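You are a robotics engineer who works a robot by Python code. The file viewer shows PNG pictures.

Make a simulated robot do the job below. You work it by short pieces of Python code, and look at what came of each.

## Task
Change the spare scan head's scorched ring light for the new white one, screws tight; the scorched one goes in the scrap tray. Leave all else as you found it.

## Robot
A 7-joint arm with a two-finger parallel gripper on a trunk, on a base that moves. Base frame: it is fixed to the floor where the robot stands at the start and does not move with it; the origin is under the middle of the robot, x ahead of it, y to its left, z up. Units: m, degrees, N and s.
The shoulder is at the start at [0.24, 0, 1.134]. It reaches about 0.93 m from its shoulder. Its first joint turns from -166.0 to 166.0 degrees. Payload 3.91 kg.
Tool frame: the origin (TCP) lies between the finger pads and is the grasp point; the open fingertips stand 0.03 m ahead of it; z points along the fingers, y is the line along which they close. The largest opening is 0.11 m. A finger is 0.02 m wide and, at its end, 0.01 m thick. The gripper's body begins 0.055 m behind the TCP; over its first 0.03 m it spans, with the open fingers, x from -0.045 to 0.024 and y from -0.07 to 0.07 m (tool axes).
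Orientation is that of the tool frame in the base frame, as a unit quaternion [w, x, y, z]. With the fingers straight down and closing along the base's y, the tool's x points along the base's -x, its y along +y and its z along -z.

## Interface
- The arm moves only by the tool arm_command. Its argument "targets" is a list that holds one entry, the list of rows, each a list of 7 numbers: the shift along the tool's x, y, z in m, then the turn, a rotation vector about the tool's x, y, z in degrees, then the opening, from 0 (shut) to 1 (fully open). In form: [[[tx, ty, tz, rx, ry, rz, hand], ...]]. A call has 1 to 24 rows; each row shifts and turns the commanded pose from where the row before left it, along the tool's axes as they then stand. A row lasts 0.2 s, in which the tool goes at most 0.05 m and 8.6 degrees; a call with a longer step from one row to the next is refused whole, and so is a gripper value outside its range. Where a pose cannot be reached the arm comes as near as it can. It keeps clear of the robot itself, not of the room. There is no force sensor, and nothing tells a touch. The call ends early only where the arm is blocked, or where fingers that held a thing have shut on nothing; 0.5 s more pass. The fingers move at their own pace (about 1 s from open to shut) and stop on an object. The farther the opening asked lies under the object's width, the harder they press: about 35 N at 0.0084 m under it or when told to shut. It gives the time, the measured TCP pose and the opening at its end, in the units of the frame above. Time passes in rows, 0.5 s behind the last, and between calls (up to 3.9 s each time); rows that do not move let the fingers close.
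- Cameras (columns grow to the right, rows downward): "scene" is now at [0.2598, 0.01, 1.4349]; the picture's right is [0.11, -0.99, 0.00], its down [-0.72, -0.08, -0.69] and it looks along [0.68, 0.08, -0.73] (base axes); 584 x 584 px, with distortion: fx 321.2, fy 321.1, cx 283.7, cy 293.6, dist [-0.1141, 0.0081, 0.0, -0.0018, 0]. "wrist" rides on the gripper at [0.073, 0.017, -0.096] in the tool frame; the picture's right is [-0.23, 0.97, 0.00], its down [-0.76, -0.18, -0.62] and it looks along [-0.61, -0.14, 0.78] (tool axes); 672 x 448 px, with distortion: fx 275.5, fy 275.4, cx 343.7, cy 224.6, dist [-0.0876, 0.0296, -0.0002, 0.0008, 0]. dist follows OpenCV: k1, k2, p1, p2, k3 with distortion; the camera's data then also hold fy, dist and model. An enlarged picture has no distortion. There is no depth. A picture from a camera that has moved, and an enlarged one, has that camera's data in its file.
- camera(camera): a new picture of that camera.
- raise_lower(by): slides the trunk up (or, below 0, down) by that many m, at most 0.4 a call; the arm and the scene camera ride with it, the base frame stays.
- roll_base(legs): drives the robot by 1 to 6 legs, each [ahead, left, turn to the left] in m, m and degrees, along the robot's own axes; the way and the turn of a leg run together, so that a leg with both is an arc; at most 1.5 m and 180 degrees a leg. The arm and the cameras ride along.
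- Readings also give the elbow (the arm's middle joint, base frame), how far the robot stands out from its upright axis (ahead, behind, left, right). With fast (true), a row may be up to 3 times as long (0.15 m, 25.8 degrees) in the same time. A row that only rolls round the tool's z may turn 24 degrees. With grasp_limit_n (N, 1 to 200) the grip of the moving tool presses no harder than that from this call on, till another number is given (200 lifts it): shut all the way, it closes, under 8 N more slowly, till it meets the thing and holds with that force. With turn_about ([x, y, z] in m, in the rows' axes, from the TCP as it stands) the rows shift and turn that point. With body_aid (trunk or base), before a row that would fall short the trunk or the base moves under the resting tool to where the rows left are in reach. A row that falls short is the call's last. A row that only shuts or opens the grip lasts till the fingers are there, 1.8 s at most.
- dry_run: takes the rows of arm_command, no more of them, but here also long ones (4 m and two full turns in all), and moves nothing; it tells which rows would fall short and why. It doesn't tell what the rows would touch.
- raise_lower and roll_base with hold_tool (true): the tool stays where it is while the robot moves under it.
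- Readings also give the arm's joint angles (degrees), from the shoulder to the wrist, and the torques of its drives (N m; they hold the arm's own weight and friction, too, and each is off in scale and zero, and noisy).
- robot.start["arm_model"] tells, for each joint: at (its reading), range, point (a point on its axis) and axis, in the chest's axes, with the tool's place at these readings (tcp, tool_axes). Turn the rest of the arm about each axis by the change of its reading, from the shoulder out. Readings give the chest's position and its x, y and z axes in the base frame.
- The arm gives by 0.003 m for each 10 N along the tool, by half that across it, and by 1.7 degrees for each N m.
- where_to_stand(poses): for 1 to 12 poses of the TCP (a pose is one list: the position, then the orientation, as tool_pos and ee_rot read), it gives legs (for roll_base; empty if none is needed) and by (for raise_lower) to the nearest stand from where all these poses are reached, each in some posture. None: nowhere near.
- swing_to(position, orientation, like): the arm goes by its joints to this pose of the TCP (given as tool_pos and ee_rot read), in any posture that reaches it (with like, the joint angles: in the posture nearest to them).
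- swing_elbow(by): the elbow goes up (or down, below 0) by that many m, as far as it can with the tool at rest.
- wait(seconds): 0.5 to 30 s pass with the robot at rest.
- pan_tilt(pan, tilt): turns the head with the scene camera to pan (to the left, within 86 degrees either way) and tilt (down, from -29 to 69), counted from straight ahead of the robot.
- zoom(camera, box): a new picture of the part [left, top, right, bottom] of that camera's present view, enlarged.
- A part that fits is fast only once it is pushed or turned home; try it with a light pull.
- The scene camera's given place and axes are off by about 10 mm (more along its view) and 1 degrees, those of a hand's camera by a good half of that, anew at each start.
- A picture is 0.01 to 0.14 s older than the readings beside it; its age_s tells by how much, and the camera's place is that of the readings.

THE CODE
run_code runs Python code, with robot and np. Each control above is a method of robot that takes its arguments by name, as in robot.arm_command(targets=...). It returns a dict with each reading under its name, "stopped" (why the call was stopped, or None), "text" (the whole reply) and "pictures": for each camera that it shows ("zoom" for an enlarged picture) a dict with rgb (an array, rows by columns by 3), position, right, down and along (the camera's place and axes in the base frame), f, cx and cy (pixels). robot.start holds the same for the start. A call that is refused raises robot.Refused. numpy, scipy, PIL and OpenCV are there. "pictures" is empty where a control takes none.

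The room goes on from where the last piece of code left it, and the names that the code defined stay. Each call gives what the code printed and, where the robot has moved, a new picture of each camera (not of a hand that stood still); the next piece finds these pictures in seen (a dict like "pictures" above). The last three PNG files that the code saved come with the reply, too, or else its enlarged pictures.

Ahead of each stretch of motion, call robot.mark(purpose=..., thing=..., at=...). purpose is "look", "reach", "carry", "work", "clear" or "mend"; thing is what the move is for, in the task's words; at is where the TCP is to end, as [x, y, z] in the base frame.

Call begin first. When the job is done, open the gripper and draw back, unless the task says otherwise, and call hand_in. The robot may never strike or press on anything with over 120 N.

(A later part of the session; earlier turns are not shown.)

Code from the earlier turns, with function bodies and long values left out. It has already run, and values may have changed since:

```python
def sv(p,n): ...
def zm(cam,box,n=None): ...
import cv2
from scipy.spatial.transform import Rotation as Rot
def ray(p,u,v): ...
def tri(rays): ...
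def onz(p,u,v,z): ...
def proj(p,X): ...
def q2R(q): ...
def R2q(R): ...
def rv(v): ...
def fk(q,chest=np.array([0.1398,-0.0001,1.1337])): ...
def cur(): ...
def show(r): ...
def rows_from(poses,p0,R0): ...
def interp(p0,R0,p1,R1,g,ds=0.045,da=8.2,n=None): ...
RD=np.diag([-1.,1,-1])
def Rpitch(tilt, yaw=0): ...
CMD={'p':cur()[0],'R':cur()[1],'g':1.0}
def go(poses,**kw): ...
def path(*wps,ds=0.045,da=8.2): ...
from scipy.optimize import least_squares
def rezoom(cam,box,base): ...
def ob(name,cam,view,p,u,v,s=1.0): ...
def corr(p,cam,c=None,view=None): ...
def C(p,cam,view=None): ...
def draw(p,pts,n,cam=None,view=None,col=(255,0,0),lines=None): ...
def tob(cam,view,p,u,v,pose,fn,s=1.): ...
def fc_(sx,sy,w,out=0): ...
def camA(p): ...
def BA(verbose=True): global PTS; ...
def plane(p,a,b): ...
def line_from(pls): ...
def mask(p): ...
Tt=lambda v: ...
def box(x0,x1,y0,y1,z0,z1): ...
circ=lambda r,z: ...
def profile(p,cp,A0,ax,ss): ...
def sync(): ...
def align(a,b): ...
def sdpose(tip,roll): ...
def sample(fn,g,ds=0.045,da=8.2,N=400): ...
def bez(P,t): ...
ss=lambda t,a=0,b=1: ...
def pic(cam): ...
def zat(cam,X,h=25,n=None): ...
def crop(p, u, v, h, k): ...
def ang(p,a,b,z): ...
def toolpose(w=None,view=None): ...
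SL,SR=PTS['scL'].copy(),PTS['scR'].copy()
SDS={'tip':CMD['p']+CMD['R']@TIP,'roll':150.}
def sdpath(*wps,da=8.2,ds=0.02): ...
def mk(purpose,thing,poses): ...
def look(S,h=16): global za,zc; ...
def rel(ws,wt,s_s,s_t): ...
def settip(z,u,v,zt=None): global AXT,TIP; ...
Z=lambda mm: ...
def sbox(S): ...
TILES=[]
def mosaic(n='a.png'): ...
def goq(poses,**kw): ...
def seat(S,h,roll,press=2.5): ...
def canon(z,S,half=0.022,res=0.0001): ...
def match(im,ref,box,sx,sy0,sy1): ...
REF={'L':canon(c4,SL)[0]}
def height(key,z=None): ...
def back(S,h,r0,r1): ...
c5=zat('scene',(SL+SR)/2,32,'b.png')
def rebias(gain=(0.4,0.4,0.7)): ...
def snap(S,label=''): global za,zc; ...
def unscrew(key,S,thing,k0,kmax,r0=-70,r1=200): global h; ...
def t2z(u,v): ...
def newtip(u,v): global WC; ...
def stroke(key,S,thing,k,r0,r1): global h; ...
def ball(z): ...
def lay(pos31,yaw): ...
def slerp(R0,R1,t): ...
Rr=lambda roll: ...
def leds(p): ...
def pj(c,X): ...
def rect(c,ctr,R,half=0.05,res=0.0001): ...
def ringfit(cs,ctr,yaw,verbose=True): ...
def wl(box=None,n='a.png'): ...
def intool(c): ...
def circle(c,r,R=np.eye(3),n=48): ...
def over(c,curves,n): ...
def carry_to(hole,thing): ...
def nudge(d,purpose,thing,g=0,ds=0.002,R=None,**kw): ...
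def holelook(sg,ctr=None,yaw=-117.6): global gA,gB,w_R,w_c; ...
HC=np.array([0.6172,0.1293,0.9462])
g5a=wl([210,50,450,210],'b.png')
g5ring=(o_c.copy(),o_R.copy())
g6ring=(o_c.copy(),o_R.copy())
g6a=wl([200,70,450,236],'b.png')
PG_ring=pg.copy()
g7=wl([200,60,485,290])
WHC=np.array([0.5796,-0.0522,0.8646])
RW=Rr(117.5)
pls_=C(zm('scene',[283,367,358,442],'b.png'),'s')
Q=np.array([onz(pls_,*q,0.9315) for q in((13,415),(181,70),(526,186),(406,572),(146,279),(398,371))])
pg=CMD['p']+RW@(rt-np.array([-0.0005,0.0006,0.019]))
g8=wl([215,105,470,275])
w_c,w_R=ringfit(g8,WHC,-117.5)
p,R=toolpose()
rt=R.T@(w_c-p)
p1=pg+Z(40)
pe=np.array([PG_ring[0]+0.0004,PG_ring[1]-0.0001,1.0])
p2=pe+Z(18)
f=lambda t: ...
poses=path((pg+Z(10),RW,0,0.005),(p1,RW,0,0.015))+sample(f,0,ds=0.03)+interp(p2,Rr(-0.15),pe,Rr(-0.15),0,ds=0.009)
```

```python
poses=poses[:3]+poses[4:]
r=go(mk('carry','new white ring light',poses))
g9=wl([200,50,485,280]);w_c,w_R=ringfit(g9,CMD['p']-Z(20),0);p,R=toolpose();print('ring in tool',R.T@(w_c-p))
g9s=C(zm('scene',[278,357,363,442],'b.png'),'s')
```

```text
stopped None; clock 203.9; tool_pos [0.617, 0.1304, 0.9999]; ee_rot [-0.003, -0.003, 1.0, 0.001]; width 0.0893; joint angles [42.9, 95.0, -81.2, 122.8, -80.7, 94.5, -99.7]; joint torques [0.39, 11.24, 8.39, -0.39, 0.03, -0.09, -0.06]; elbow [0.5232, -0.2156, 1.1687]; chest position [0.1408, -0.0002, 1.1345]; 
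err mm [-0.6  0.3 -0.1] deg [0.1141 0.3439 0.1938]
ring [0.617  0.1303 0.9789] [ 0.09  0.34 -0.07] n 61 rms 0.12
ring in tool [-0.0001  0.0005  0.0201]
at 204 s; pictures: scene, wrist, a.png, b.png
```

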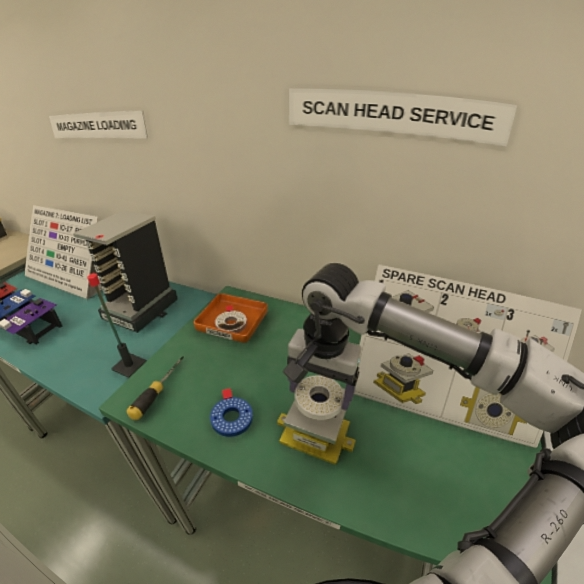

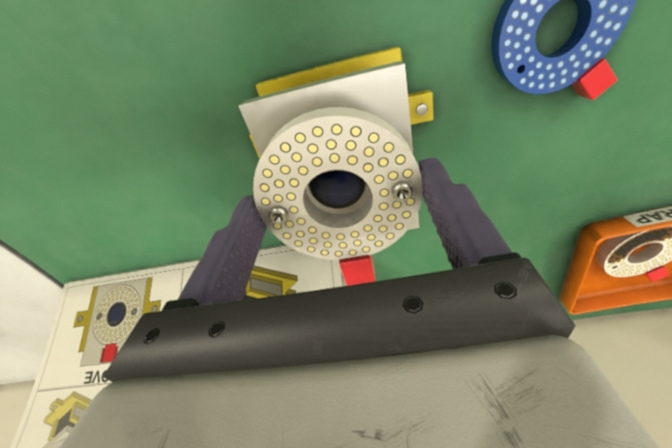

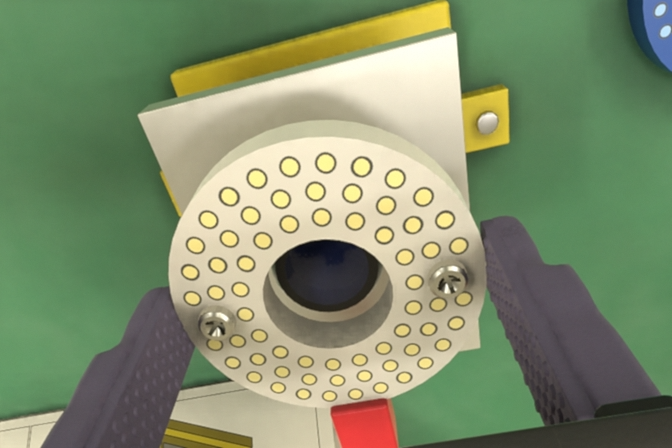

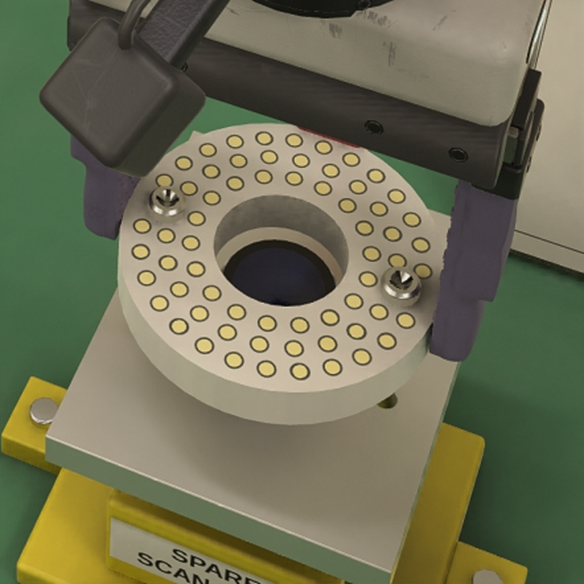

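```python
from scipy.ndimage import map_coordinates,gaussian_filter1d
def platefit(c,ring,z0=0.932):
    E=[((-.05,y),(-1,0)) for y in np.linspace(-.047,.047,30)]+[((x,s*.05),(0,s)) for s in(-1,1) for x in np.linspace(-.047,.066,45)]+[((.069,y),(1,0)) for y in np.r_[np.linspace(.025,.047,8),np.linspace(-.047,-.025,8)]]
    P=np.array([(*e[0],0) for e in E]);N=np.array([(*e[1],0) for e in E],float)
    occ=np.zeros(c['rgb'].shape[:2],np.uint8);rc,rR=ring
    cv2.fillConvexPoly(occ,cv2.convexHull(np.int32(pj(c,np.r_[circle(rc,.049),circle(rc-Z(14),.049)]))),1)
    for s in(-1,1): cv2.fillConvexPoly(occ,cv2.convexHull(np.int32(pj(c,[rc+[x,s*y,z] for x in(-.014,.014) for y in(.042,.075) for z in(-.014,.06)]))),1)
    x=np.array([HC[0],HC[1],z0,0,0,0.]);Rof=lambda x:rv([x[3],x[4],0])@rv([0,0,x[5]]);im=cv2.GaussianBlur(c['rgb'],(0,0),0.8).astype(float);H,W=occ.shape
    for w in(.003,.0012,.0007):
        t=np.linspace(-w,w,61);ids=[];uv=[]
        for i in range(len(P)):
            q=pj(c,x[:3]+(P[i]+np.outer(t,N[i]))@Rof(x).T)
            if q.min()<2 or q[:,0].max()>W-3 or q[:,1].max()>H-3 or occ[int(q[30,1]),int(q[30,0])]: continue
            g=-gaussian_filter1d(map_coordinates(im[...,2]+im[...,0],[q[:,1],q[:,0]],order=1),2,order=1,mode='nearest');k=g.argmax()
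            if 1<k<59 and g.sum()>25: ids.append(i);uv.append(q[k])
        D=np.array([ray(c,*q)[1] for q in uv])
        def fun(x):
            R=Rof(x);o=R.T@(c['position']-x[:3]);d=D@R;X=o-d*(o[2]/d[:,2])[:,None]
            return np.r_[((X-P[ids])*N[ids]).sum(1)/1e-4,x[3:5]/0.1]
        S=least_squares(fun,x,loss='soft_l1',x_scale=[1e-3]*3+[1]*3);x=S.x
    R=Rof(x);d=R.T@(rc-x[:3]);print('plate',x[:3],x[3:].round(2),len(ids),'med',np.median(abs(S.fun)).round(2),'| ring-plate mm',(d*1000).round(2),'deg',np.degrees(Rot.from_matrix(R.T@rR).as_rotvec()).round(2))
    return d
platefit(g5a,g5ring);platefit(g6a,g6ring);platefit(g7,ringfit(g7,HC+Z(8),0));d=platefit(g9,(w_c,w_R));platefit(g9s,ringfit(g9s,w_c,0),0.931)
```

```text
plate [0.6176 0.1305 0.9316] [-0.01 -0.01 -0.24] 55 med 0.23 | ring-plate mm [-0.2   0.09 14.52] deg [-0.04 -0.06  0.1 ]
plate [0.6172 0.1303 0.9322] [-0.01  0.   -0.14] 55 med 0.21 | ring-plate mm [-0.15  0.02 14.56] deg [-0.06 -0.01  0.03]
ring [0.6176 0.1311 0.9544] [-0.04 -0.05 -0.13] n 28 rms 0.11
plate [0.618  0.1299 0.9311] [ 0.22 -0.28 -0.15] 81 med 0.47 | ring-plate mm [-0.28  1.25 23.34] deg [-0.25  0.23  0.02]
plate [0.6165 0.1296 0.9313] [-0.01 -0.03 -0.07] 56 med 0.44 | ring-plate mm [ 0.46  0.73 47.66] deg [ 0.1   0.37 -0.  ]
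ring [0.617  0.1292 0.9798] [ 0.23  0.52 -0.16] n 62 rms 0.14
plate [0.6166 0.1288 0.9317] [ 0.11 -0.01  0.02] 69 med 0.4 | ring-plate mm [ 0.44  0.53 48.11] deg [ 0.11  0.53 -0.19]
at 204 s; pictures: none, as the robot has not moved
```

```python
RP=rv([-0.1,-0.3,0])@Rr(-0.15)
p_=CMD['p']+[-0.0007,-0.0006,-0.002]
r=goq(mk('carry','new white ring light',path((p_,RP,0),(p_-Z(11),RP,0,0.003))))
def ringlook():
    global g9,w_c,w_R
    g9=wl([200,55,485,285]);p,R=toolpose();w_c,w_R=ringfit(g9,p+R@[0,0.0005,0.02],0);print('ring in tool',R.T@(w_c-p));return platefit(g9,(w_c,w_R))
d=ringlook()
```

```text
205.2 None w 0.0893 err [-1.7 -0.5  1.8] J6,7 [93.6, -99.2] tq [0.57, 11.14, 8.32, 0.0, -0.02, -0.2, -0.04] elb 1.1674
ring [0.6174 0.1296 0.9684] [-0.16 -0.35 -0.02] n 60 rms 0.13
ring in tool [-0.0001  0.0005  0.0201]
plate [0.6181 0.1296 0.9325] [ 0.08 -0.31 -0.19] 66 med 0.45 | ring-plate mm [-0.53  0.11 35.96] deg [-0.24 -0.04  0.17]
at 205 s; pictures: scene, wrist, a.png
```

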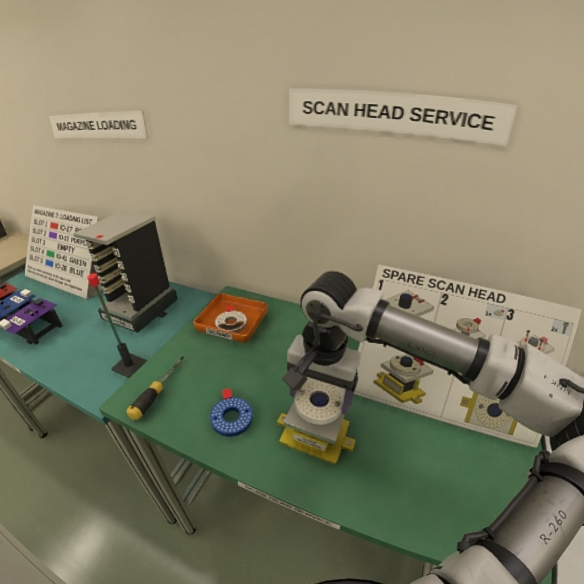

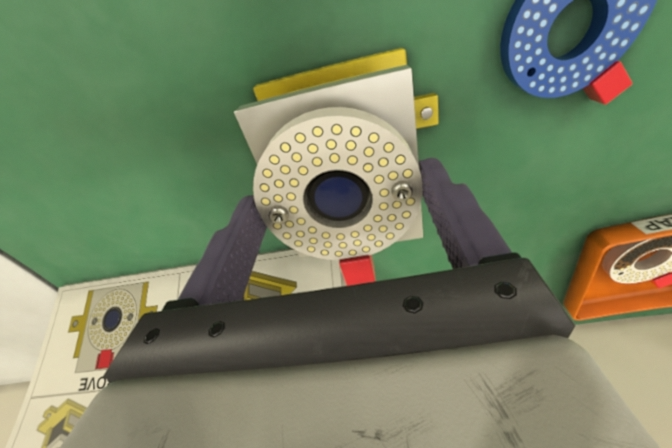

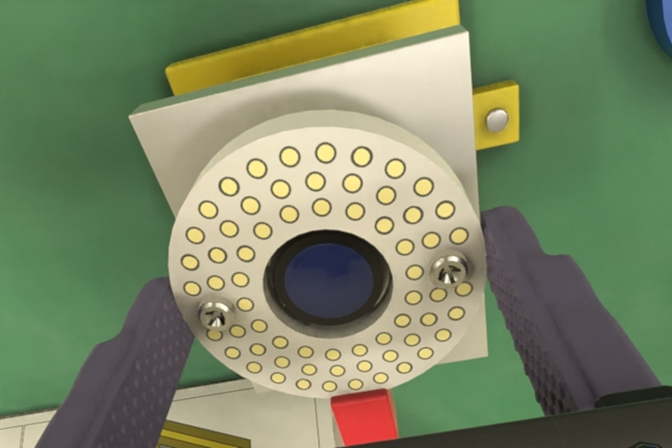

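```python
p_=CMD['p']+[0.0003,0,-0.002]
r=goq(mk('carry','new white ring light',path((p_,RP,0),(p_-Z(12),RP,0,0.003))));d=ringlook()
```

```text
206.8 None w 0.0893 err [-1.3  0.6  1.6] J6,7 [92.6, -99.2] tq [0.37, 11.45, 8.49, 0.4, 0.03, -0.17, 0.02] elb 1.1613
ring [0.6177 0.1307 0.9543] [-0.14 -0.36 -0.05] n 51 rms 0.14
ring in tool [-0.0001  0.0005  0.0201]
plate [0.618  0.1309 0.9331] [ 0.11 -0.28 -0.17] 79 med 0.5 | ring-plate mm [-0.13 -0.16 21.23] deg [-0.24 -0.08  0.12]
at 207 s; pictures: scene, wrist, a.png
```

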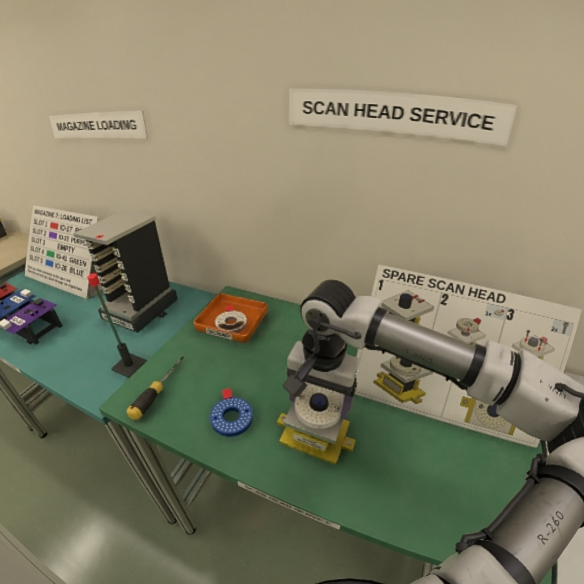

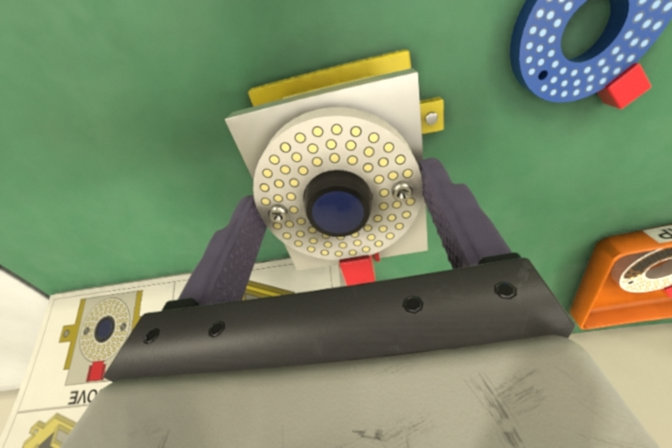

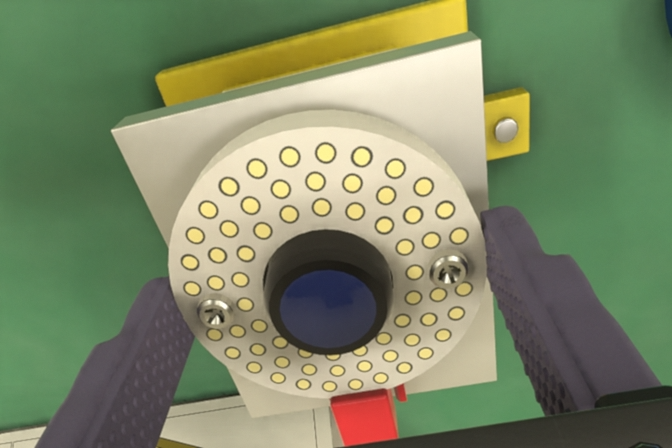

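```python
RP=rv([0,-0.25,-0.08])@Rr(-0.15)
r=goq(mk('carry','new white ring light',path((CMD['p']+[0,0.0001,-0.0087],RP,0,0.0015))));d=ringlook()
a=zm('scene',[288,372,348,432],'b.png')
```

```text
208.1 None w 0.0893 err [ 0.5 -0.1  2.6] J6,7 [92.0, -99.4] tq [-0.43, 10.08, 5.95, 0.73, 0.05, -0.4, 0.05] elb 1.1572
ring [0.6176 0.1291 0.9462] [-0.07  0.02 -0.  ] n 39 rms 0.12
ring in tool [-0.0001  0.0005  0.0203]
plate [0.6175 0.1296 0.9318] [ 0.07 -0.25 -0.15] 81 med 0.58 | ring-plate mm [ 0.2  -0.48 14.4 ] deg [-0.14  0.27  0.15]
at 208 s; pictures: scene, wrist, a.png, b.png
```

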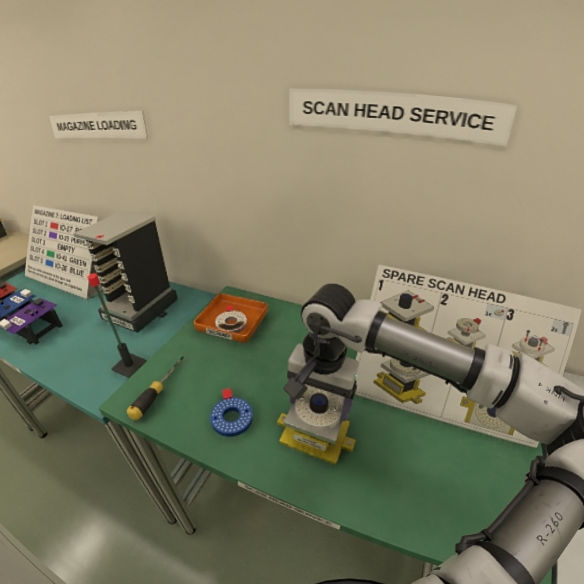

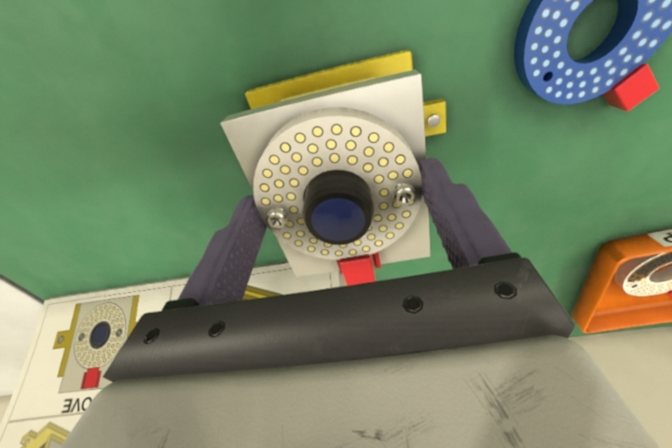

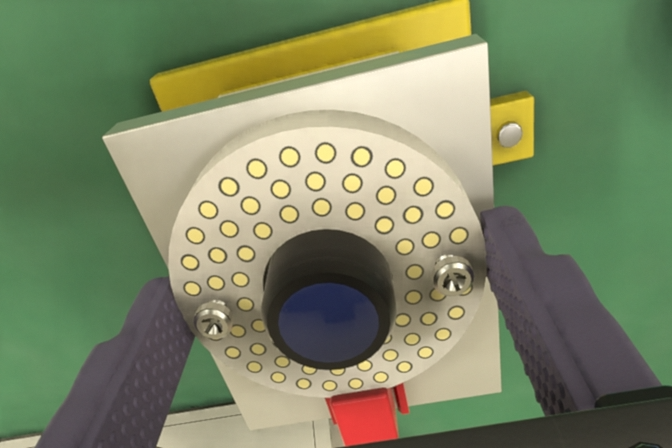

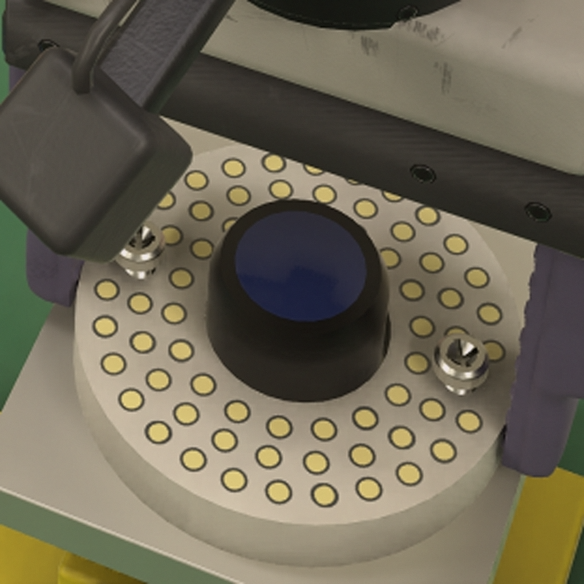

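```python
ca_=C(a,'s');sc_,sR_=ringfit(ca_,HC,0)
def headpos(wq,sq,cw=None,cs=None,rw=None,rs=None):
    o1,d1=ray(cw,*wq);o2,d2=ray(cs,*sq);X,e=tri([(rw[1].T@(o1-rw[0]),rw[1].T@d1),(rs[1].T@(o2-rs[0]),rs[1].T@d2)]);return (X*1000).round(2),round(e[0]*1000,2)
def hgt(c,ring,q,sg):
    o,dd=ray(c,*q);o=ring[1].T@(o-ring[0]);dd=ring[1].T@dd;X,e=tri([(o,dd),(np.array([0,sg*.034,0]),np.array([0,0,1.]))]);return (X*1000).round(2),round(e[0]*2000,2)
print(hgt(g9,(w_c,w_R),(453,281),1),hgt(g9,(w_c,w_R),(212,323),-1),hgt(ca_,(sc_,sR_),(141,241),1),hgt(ca_,(sc_,sR_),(463,353),-1))
c5c=C(c5,'s');r5=ringfit(c5c,HC,0);print('ref loose L / tight R',hgt(c5c,r5,(144,217),1),hgt(c5c,r5,(449,346),-1))
r=goq(mk('carry','new white ring light',path((CMD['p']+[-0.0003,0.0005,0.0014],RP,0,0.0008))));d=ringlook()
a=zm('scene',[288,372,348,432],'b.png')
```

```text
ring [0.6168 0.1281 0.9465] [0.06 0.22 0.17] n 40 rms 0.16
(array([-0.03, 34.21,  8.2 ]), 0.42) (array([  0.02, -33.98,   6.55]), 0.06) (array([ 0.  , 33.99,  7.15]), 0.01) (array([ -0.03, -33.83,   8.05]), 0.35)
ring [0.6168 0.1288 0.9459] [ 0.04  0.18 -0.04] n 24 rms 0.13
ref loose L / tight R (array([-0.11, 34.34,  9.64]), 0.71) (array([  0.02, -34.16,   2.92]), 0.32)
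208.6 None w 0.0893 err [ 0.7 -0.5  1.2] J6,7 [92.0, -99.3] tq [0.58, 11.39, 8.17, 0.62, 0.11, -0.17, -0.01] elb 1.1572
ring [0.6176 0.1292 0.9463] [-0.12  0.06 -0.02] n 39 rms 0.12
ring in tool [-0.0001  0.0005  0.0203]
plate [0.6175 0.1296 0.9319] [ 0.15 -0.18 -0.15] 82 med 0.46 | ring-plate mm [ 0.17 -0.37 14.44] deg [-0.27  0.24  0.13]
at 209 s; pictures: scene, wrist, a.png, b.png
```

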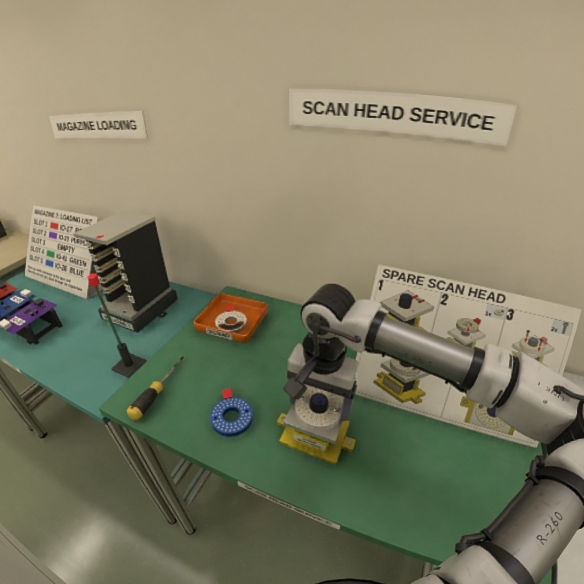

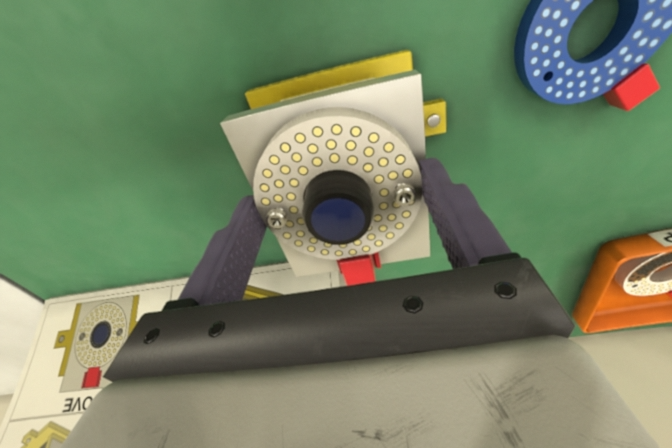

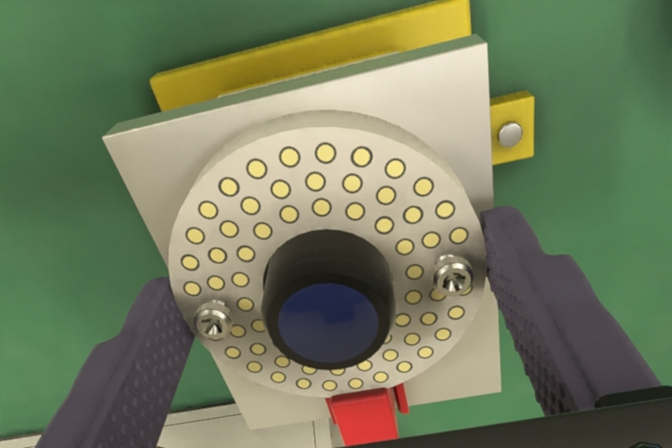

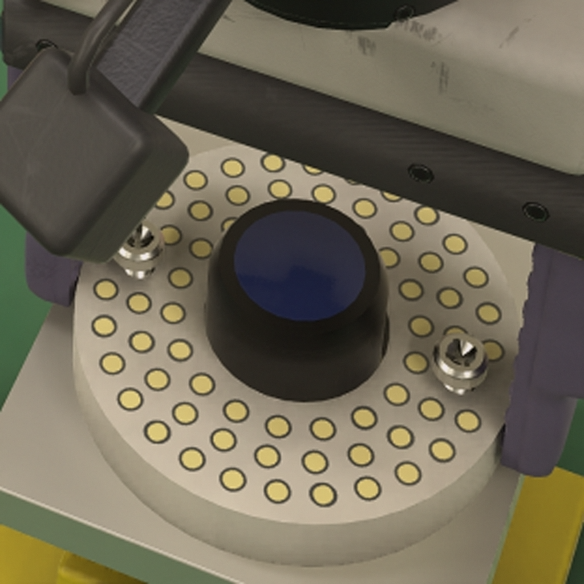

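```python
sd_s=C(zm('scene',[115,345,200,430],'a.png'),'s')
p_=CMD['p']
r=goq(mk('clear','new white ring light',[(p_,RP,0.95)]+path((p_+Z(42),RP,0.95,0.014))),grasp_limit_n=200)
p1=CMD['p'];pe=np.array([0.45,0.497,0.96]);Re=Rpitch(35,5)
f=lambda t:(bez([p1,p1+[0,0.03,0.06],pe+[0,-0.08,0.1],pe],t),slerp(RP,Re,ss(t,0.1,1)))
poses=sample(f,0.5,ds=0.045);print(np.array([np.r_[p,p+R@[0.09,0.02,-0.085]] for p,R,g in poses]))
r=go(mk('reach','screwdriver',poses))
sd_w=C(zat('wrist',[0.53,0.503,0.865],55,'b.png'),'w')
```

```text
210.3 None w 0.1045 err [-0.7  0.7  1.9] J6,7 [94.7, -99.4] tq [0.89, 11.53, 7.99, 0.01, 0.09, -0.06, 0.01] elb 1.1797
[[0.6043 0.1625 1.0321 0.5126 0.1822 1.1153]
 [0.5847 0.2002 1.0417 0.4862 0.219  1.1169]
 [0.564  0.2384 1.0453 0.4574 0.2559 1.109 ]
 [0.5432 0.2767 1.0451 0.4293 0.2927 1.0951]
 [0.5227 0.3151 1.0416 0.4032 0.3296 1.0767]
 [0.5029 0.3534 1.0349 0.3798 0.3665 1.0545]
 [0.4845 0.3916 1.0247 0.3597 0.4033 1.029 ]
 [0.4681 0.4292 1.01   0.3435 0.4398 1.0005]
 [0.4554 0.4654 0.9892 0.3321 0.4751 0.9689]
 [0.45   0.497  0.96   0.3275 0.5064 0.935 ]]
stopped None; clock 212.7; tool_pos [0.4503, 0.4935, 0.9612]; ee_rot [0.461, -0.038, 0.886, 0.02]; width 0.0555; joint angles [-36.6, 108.2, -112.9, 107.3, -116.4, 103.7, -43.0]; joint torques [-0.33, 13.83, 7.12, -1.18, -0.61, 0.5, -0.02]; elbow [0.499, 0.2337, 1.2314]; chest position [0.14, -0.0014, 1.1328]; 
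err mm [ 0.3 -3.5  1.2] deg [ 0.0212  0.0236 -0.0762]
at 213 s; pictures: scene, wrist, a.png, b.png
```

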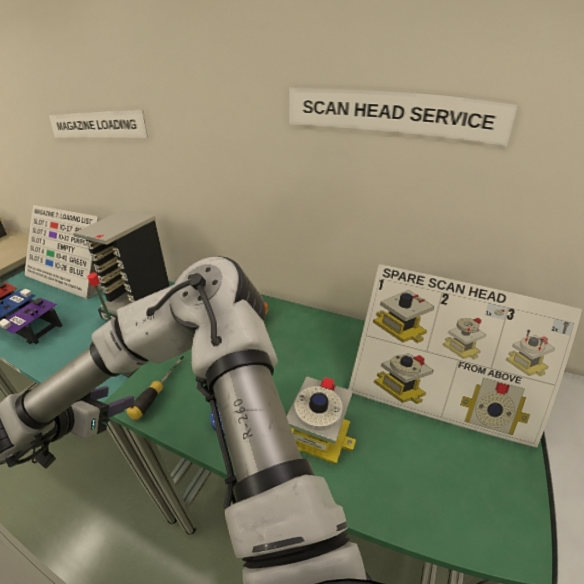

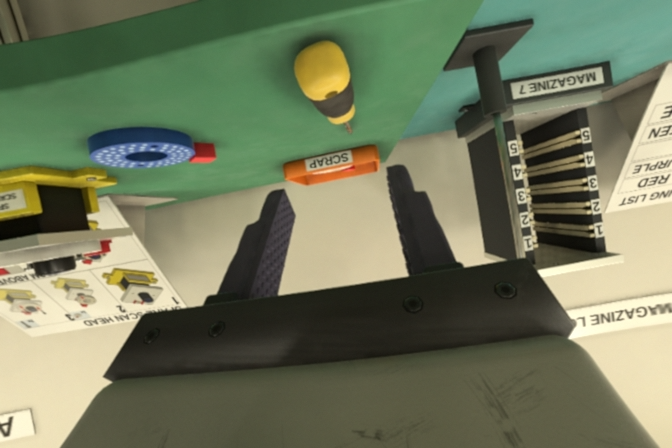

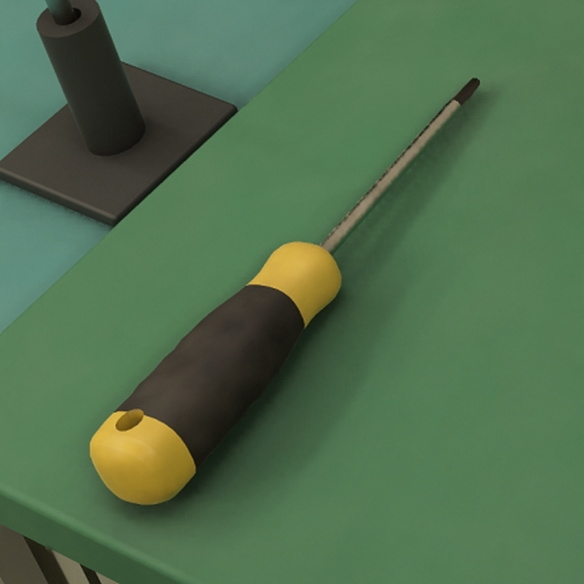

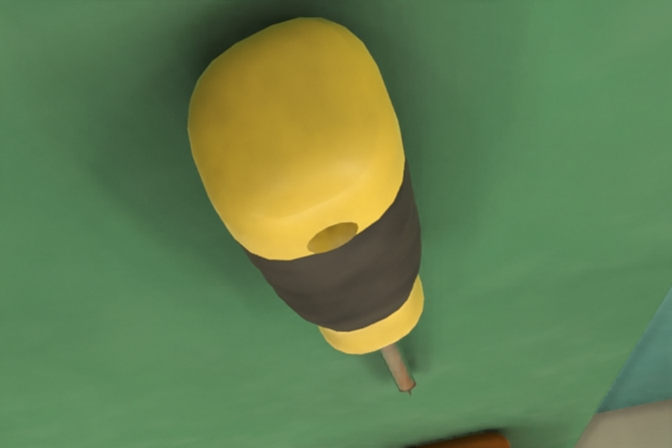

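```python
pa_,pb_=plane(sd_s,(143,456),(476,80)),plane(sd_w,(296,138),(407,386))
ax=np.cross(pa_[1],pb_[1]);ax/=np.linalg.norm(ax)*np.sign(ax[0]);print(ax,np.degrees(np.arctan2(ax[1],ax[0])),np.degrees(np.arcsin(ax[2])))
tip,e=tri([ray(sd_s,477,79),ray(sd_w,407,387)]);print(tip,e);hole,e=tri([ray(sd_s,130,420),ray(sd_w,333,238)]);print(hole,e)
N=np.array([pa_[1],pb_[1]]);bb=np.array([pa_[1]@pa_[0],pb_[1]@pb_[0]]);X=np.r_[0.508,np.linalg.solve(N[:,1:],bb-N[:,0]*0.508)];print(X,(tip-X)@ax,(hole-X)@ax)
```

```text
[ 0.9951  0.082  -0.0553] 4.712923309039407 -3.1718558313721696
[0.6821 0.5149 0.8546] [0.0002468704708291813, 0.000246870470828831]
[0.4925 0.5018 0.8813] [0.000415598735314265, 0.00041559873531413395]
[0.508  0.5006 0.8647] 0.1749222573806528 -0.016248254498967607
at 213 s; pictures: none, as the robot has not moved
```

```python
print((toolpose()[0]-CMD['p'])*1000)
CMD['p']=CMD['p']+[-0.0002,-0.0012,0.0014]
RG2=Rpitch(3.3,4.7);PG2=np.array([0.509,0.5007,0.8665])
p1,R1=CMD['p'],CMD['R'];p2=PG2-RG2[:,2]*0.012+Z(6)
f=lambda t:(bez([p1,p2+[-0.03,-0.002,0.03],p2],t),slerp(R1,RG2,min(1,t/0.85)))
poses=sample(f,0.5,ds=0.025)+interp(p2,RG2,PG2,RG2,0.5,ds=0.007)
print(robot.dry_run(targets=[rows_from(poses,CMD['p'],CMD['R'])])['text'])
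r=go(mk('reach','screwdriver',poses));print((toolpose()[0]-CMD['p'])*1000)
h6=zm('wrist',[270,118,410,283],'b.png');print(ball(h6))
```

```text
[-0.0828 -3.8862  0.9755]
every row is in reach
stopped None; clock 214.7; tool_pos [0.5088, 0.4996, 0.8678]; ee_rot [0.685, -0.029, 0.728, 0.028]; width 0.0555; joint angles [-50.3, 96.6, -139.1, 92.1, -136.8, 112.8, -32.2]; joint torques [0.54, 16.58, 4.37, -0.99, -0.59, 0.73, -0.06]; elbow [0.4537, 0.2931, 1.148]; chest position [0.1399, -0.0009, 1.1327]; 
err mm [-0.2 -1.1  1.3] deg [ 0.0443  0.188  -0.0816]
[-0.0318 -1.3257  0.366 ]
(223, 339, 208, 109)
at 215 s; pictures: scene, wrist, b.png
```

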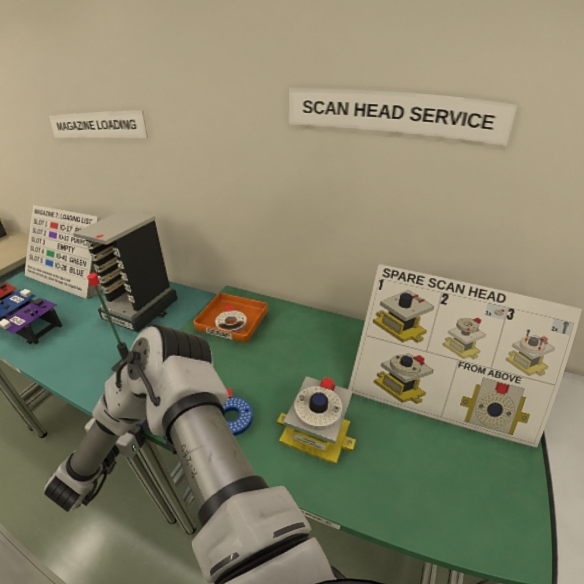

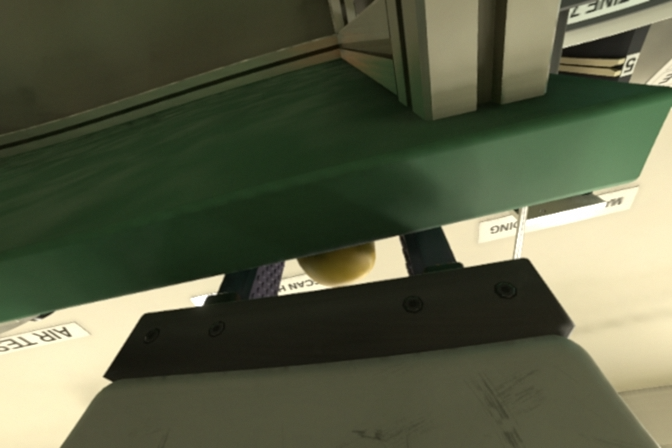

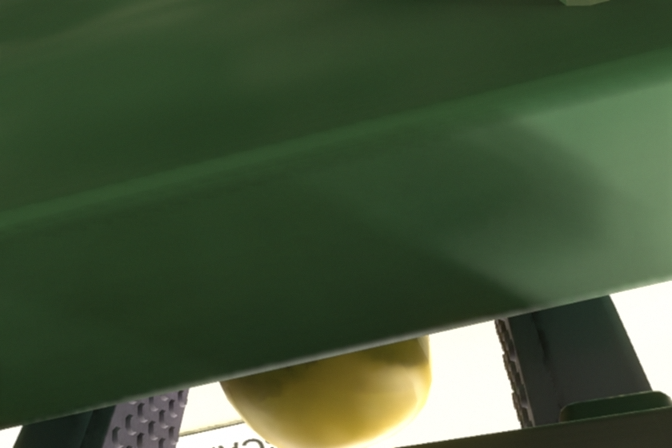

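```python
p_=CMD['p']+[0,0.0008,-0.0008]
r=goq(mk('reach','screwdriver',[(p_,RG2,0.5),(p_,RG2,0),(p_,RG2,0)]))
TIP=np.array([0.0008,-0.003,0.172]);BALL=np.array([0.0005,0.0007,-0.017]);AXT=TIP-BALL;AXT/=np.linalg.norm(AXT)
CMD['p']=CMD['p']+[0,-0.0008,0.0004]
pe,Re=sdpose(SL+Z(30),-45)
pb=CMD['p']+[-0.004,0,0.06]
f=lambda t:(bez([pb,pb+[0,-0.01,0.15],pe+[-0.02,0.12,0.03],pe],t),slerp(RG2,Re,ss(t,0,1)))
poses=path((CMD['p']+[-0.002,0,0.01],RG2,0),(pb,RG2,0,0.025))+sample(f,0,ds=0.04)
print(np.array([np.r_[p,p+R@TIP,p+R@[0.09,0.02,-0.085]] for p,R,g in poses]))
print(robot.dry_run(targets=[rows_from(poses,CMD['p'],CMD['R'])])['text'])
```

```text
215.9 None w 0.0329 err [-0.8  0.9  0.8] J6,7 [112.7, -32.3] tq [0.24, 16.59, 4.87, -1.08, -0.62, 0.75, 0.01] elb 1.1494
[[0.507  0.5007 0.8761 0.6783 0.5118 0.8654 0.4156 0.5133 0.7911]
 [0.5063 0.5007 0.8928 0.6777 0.5118 0.8821 0.415  0.5133 0.8078]
 [0.5057 0.5007 0.9094 0.677  0.5118 0.8987 0.4143 0.5133 0.8245]
 [0.505  0.5007 0.9261 0.6763 0.5118 0.9154 0.4136 0.5133 0.8411]
 [0.5069 0.4939 0.9637 0.6778 0.5069 0.9478 0.413  0.5043 0.8813]
 [0.5123 0.4796 0.9988 0.6808 0.4973 0.9687 0.4118 0.4839 0.9239]
 [0.5201 0.46   1.0295 0.683  0.4834 0.9796 0.4117 0.4559 0.9665]
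 [0.5281 0.4397 1.0534 0.6828 0.4676 0.9835 0.4136 0.4272 1.0039]
 [0.5363 0.4189 1.0731 0.6803 0.4498 0.9841 0.4176 0.3985 1.0382]
 [0.5447 0.3974 1.09   0.6756 0.4298 0.9832 0.4239 0.3699 1.0704]
 [0.5531 0.3753 1.1048 0.6691 0.4075 0.9818 0.4325 0.3413 1.101 ]
 [0.5618 0.3521 1.1179 0.6609 0.3826 0.9807 0.4434 0.3126 1.13  ]
 [0.5707 0.3275 1.1295 0.6516 0.3548 0.9801 0.4567 0.2835 1.1574]
 [0.5799 0.3011 1.1396 0.6416 0.3237 0.9806 0.4723 0.2536 1.183 ]
 [0.5896 0.2718 1.148  0.6313 0.2883 0.9819 0.4903 0.222  1.2062]
 [0.6002 0.2375 1.1543 0.6216 0.2466 0.9838 0.5108 0.1865 1.226 ]
 [0.6101 0.2005 1.1559 0.6158 0.2032 0.984  0.5295 0.1495 1.2374]
 [0.6178 0.1633 1.1509 0.6172 0.1632 0.9789 0.5411 0.1126 1.2362]]
every row is in reach
at 216 s; pictures: scene, wrist
```

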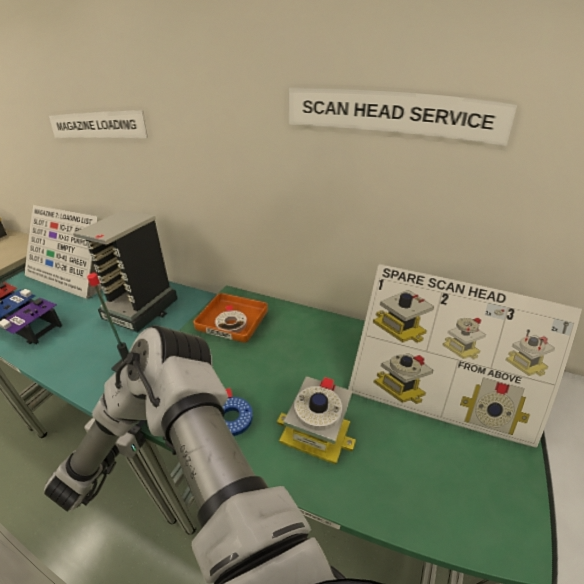

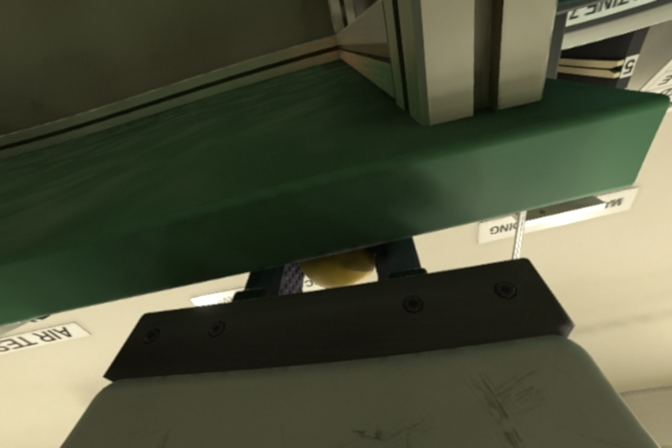

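```python
r=go(mk('carry','screwdriver',poses+[poses[-1]]));SDS['roll']=-45.;SDS['tip']=SL+Z(30)
a7=C(zat('wrist',HC,50,'a.png'),'w');b7=C(zm('wrist',[312,98,366,134],'b.png'),'w');c7=C(zat('scene',HC+Z(8),32,'c.png'),'s')
rw=ringfit(a7,HC,0);rs=ringfit(c7,HC,0)
```

```text
stopped None; clock 220.2; tool_pos [0.6172, 0.1605, 1.1516]; ee_rot [-0.003, -0.386, 0.923, 0.009]; width 0.0329; joint angles [36.9, 107.6, -67.3, 110.5, -63.9, 103.2, -144.7]; joint torques [0.26, 11.1, 7.7, -2.22, -0.02, -0.15, 0.03]; elbow [0.5327, -0.1763, 1.2602]; chest position [0.1402, -0.0009, 1.1332]; 
err mm [-0.5982 -2.8323  0.6699] deg [-0.034  -0.0197  0.3896]
ring [0.6175 0.1302 0.9467] [-0.11  0.01 -0.17] n 62 rms 0.14
ring [0.6164 0.1288 0.9465] [0.07 0.26 0.1 ] n 52 rms 0.16
at 220 s; pictures: scene, wrist, a.png, b.png, c.png
```

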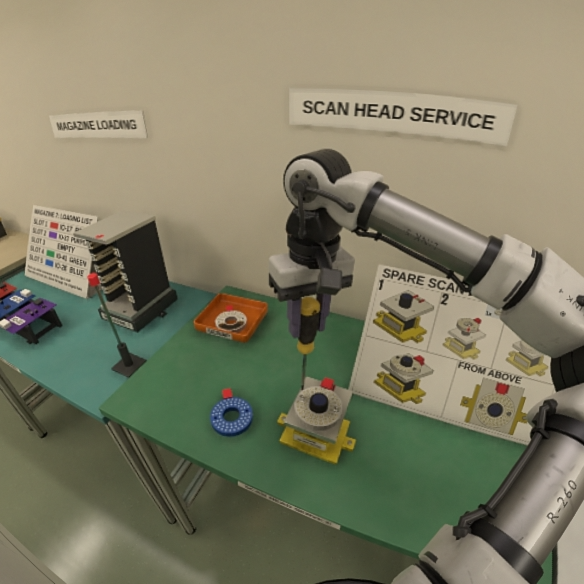

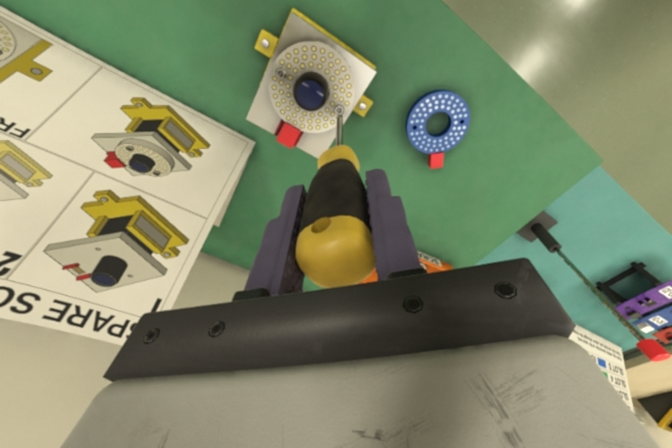

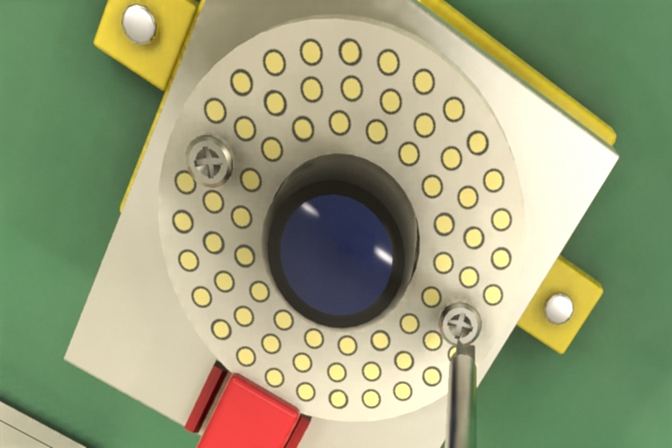

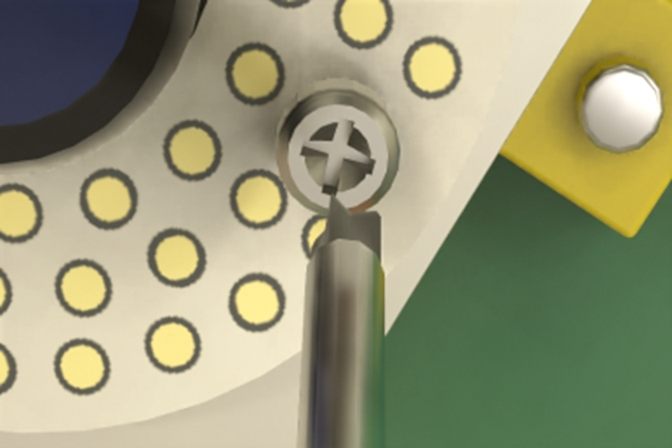

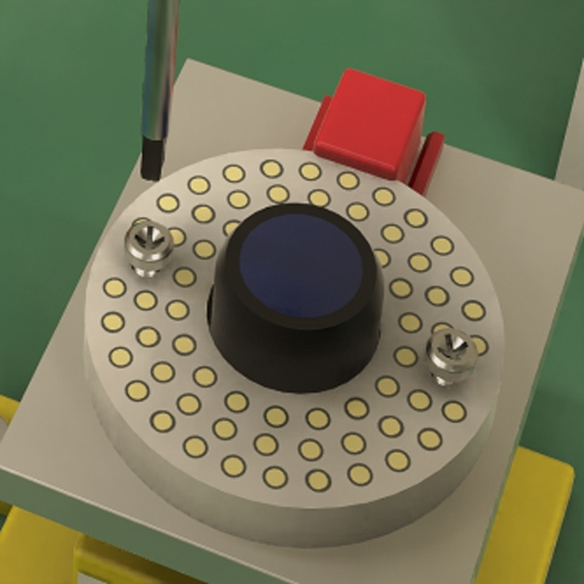

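```python
BB=[312,98,366,134]
SEG=[((307,268),(300,420)),((384,272),(385,420)),((308,260),(317,246)),((317,246),(335,239)),((335,239),(357,240)),((357,240),(376,255)),((332,195),(327,226)),((333,195),(348,212)),((350,212),(378,211)),((381,215),(381,252))]
EP=[];EN=[]
for a_,b_ in SEG:
    a_,b_=np.array(a_,float),np.array(b_,float);L=np.linalg.norm(b_-a_);t=(b_-a_)/L
    for s in np.linspace(0,1,min(14,int(L/2.5))): EP.append(a_+(b_-a_)*s);EN.append([-t[1],t[0]])
EP=np.round(EP).astype(int);EN=np.array(EN)
def findbit(c):
    im=cv2.GaussianBlur(c['rgb'],(0,0),1.3).astype(np.float32);gx=cv2.Sobel(im,-1,1,0);gy=cv2.Sobel(im,-1,0,1)
    gx,gy=[np.pad(g,((0,80),(0,0),(0,0))) for g in(gx,gy)];S=np.zeros((141,141))
    for (u,v),n in zip(EP,EN): S+=np.sqrt(np.abs(gx[v-70:v+71,u-70:u+71]*n[0]+gy[v-70:v+71,u-70:u+71]*n[1]).sum(2))
    v,u=np.unravel_index(S.argmax(),S.shape);return 345+u-70,223+v-70
print(findbit(b7))
def inring(c,q,ring): o,d=ray(c,*q);return ring[1].T@(o-ring[0]),ring[1].T@d
B,e=tri([inring(b7,findbit(b7),rw),inring(c7,(152,173),rs)]);print('bit',B*1000,e)
Hd,e=tri([inring(b7,(338,157),rw),inring(c7,(149,236),rs)]);print('headL',Hd*1000,e)
Hr,e=tri([inring(a7,(208,163),rw),inring(c7,(454,345),rs)]);print('headR',Hr*1000,e)
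p,R=toolpose();print('bit in tool',R.T@(rw[0]+rw[1]@B-p),'err',(p-CMD['p'])*1000)
print('slots L',ang(b7,(346,121),(329,194),.954),ang(b7,(302,148),(373,165),.954),'R',ang(a7,(203,150),(213,177),.954),ang(a7,(195,166),(222,159),.954),'bit',ang(b7,(332,194),(380,212),.98))
h6=zm('wrist',[270,118,410,283]);print(ball(h6))
```

```text
(np.int64(344), np.int64(223))
bit [-1.1012 33.3319 31.8199] [8.591130435359506e-05, 8.591130435360098e-05]
headL [-0.0354 33.5632  9.4689] [4.020670027896309e-05, 4.0206700278967715e-05]
headR [  0.0683 -34.4455   9.103 ] [0.0002421296686069671, 0.00024212966860693306]
bit in tool [-0.0001 -0.0008  0.1724] err [ 0.5201 -1.4778 -0.095 ]
slots L (-162.4, 6.29) (-71.3, 6.36) R (-132.9, 5.71) (-45.8, 6.58) bit (-78.3, 4.11)
(206, 264, 225, 184)
at 220 s; pictures: 410_zoom.png
```

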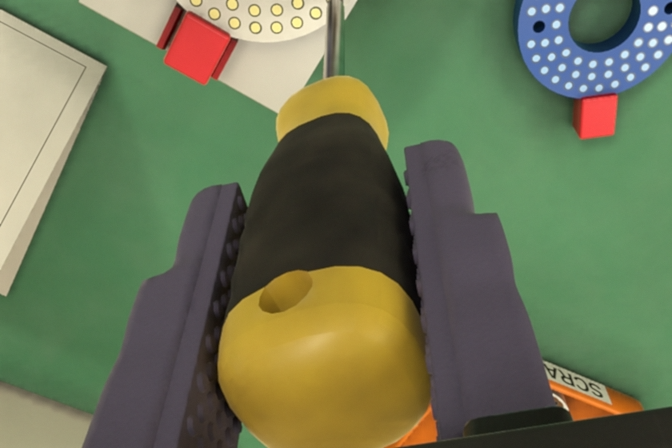

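```python
REF['L']=canon(zm('scene',sbox(SL)),SL)[0];REF['R']=canon(zm('scene',sbox(SR)),SR)[0]
def height(key,z=None):
    S={'L':SL,'R':SR}[key];im,ey=canon(z or zc,S)
    a,m1=match(im,REF[key],(130,300,320,385),30,-30,30);b,m2=match(im,REF[key],(172,213,272,242),30,-40,70)
    d=b-a;return round(5.1+float(d[1]*0.1/ey[2]),2),int(d[0]),round(m1,2),round(m2,2)
TIP=np.array([-0.0001,-0.0008,0.1724]);BALL=np.array([-0.0005,0.0007,-0.017]);AXT=TIP-BALL;AXT/=np.linalg.norm(AXT)
SDS['tip']=CMD['p']+CMD['R']@TIP
AIM={'L':SDS['tip']+rw[1]@(Hd-B)-Z(5.1)};print((AIM['L']-SL)*1000);OFF=np.zeros(3)
WB=BB;WC=(345,215)
def hover(key,h,label):
    global za
    S={'L':SL,'R':SR}[key];snap(S,label);c=C(za,'w');q=findbit(c);cv2.circle(TILES[-1],(int((q[0]-WC[0]+100)*1.2),int((q[1]-WC[1]+100)*1.2)),2,(255,0,0),-1)
    rw=ringfit(C(zat('wrist',HC,52),'w'),HC,0,False);p,R=toolpose();bt=onz(intool(c),*q,TIP[2]);B=rw[1].T@(p+R@bt-rw[0])
    d=B-np.array([0,(.034 if key=='L' else -.034)-0.0002,(4.2+h)/1000])
    print(label,'bit in tool',(bt*1000).round(1),'bit-head mm',(d*1000).round(2),'h',height(key));return rw[1]@d,bt
SB=sbox(SL);h=5.1
r=goq(mk('reach','left screw',sdpath((AIM['L']+Z(h+8),-9),(AIM['L']+Z(h+4.5),-9,2))))
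d,bt=hover('L',h,'hover1');mosaic()
```

```text
[0.1403 2.383  2.1931]
222.0 None w 0.0329 err [ 0.4  0.2 -0.2] J6,7 [96.3, -110.0] tq [0.22, 10.53, 7.61, -2.24, -0.05, -0.21, 0.0] elb 1.2774
hover1 bit in tool [ -0.1  -0.7 172.4] bit-head mm [0.21 2.72 3.72] h (5.1, 0, 0.99, 0.98)
at 222 s; pictures: scene, wrist, a.png
```

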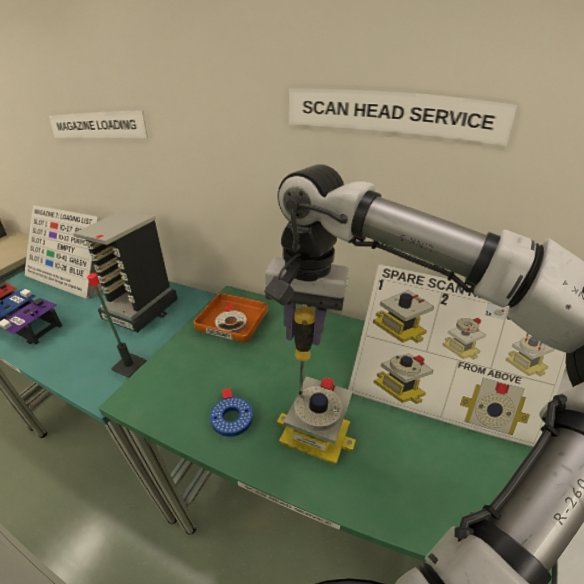

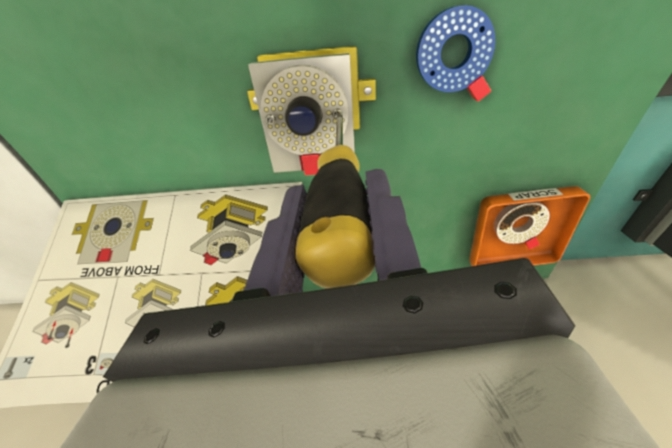

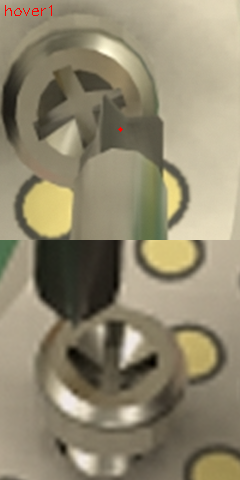

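```python
AIM['L']=AIM['L']+[-0.0002,-0.0023,0.0005]
r=goq(mk('reach','left screw',sdpath((AIM['L']+Z(h+3.5),-9,1),(AIM['L']+Z(h+2.5),-9,1))))
d,bt=hover('L',h,'hover1b');mosaic()
```

```text
222.6 None w 0.0329 err [0.2 1.6 1.8] J6,7 [96.4, -110.1] tq [0.44, 10.52, 7.77, -2.52, 0.09, -0.1, -0.03] elb 1.2804
hover1b bit in tool [ -0.1  -0.7 172.4] bit-head mm [0.06 0.89 2.83] h (5.1, -1, 0.99, 0.96)
at 223 s; pictures: scene, wrist, a.png
```

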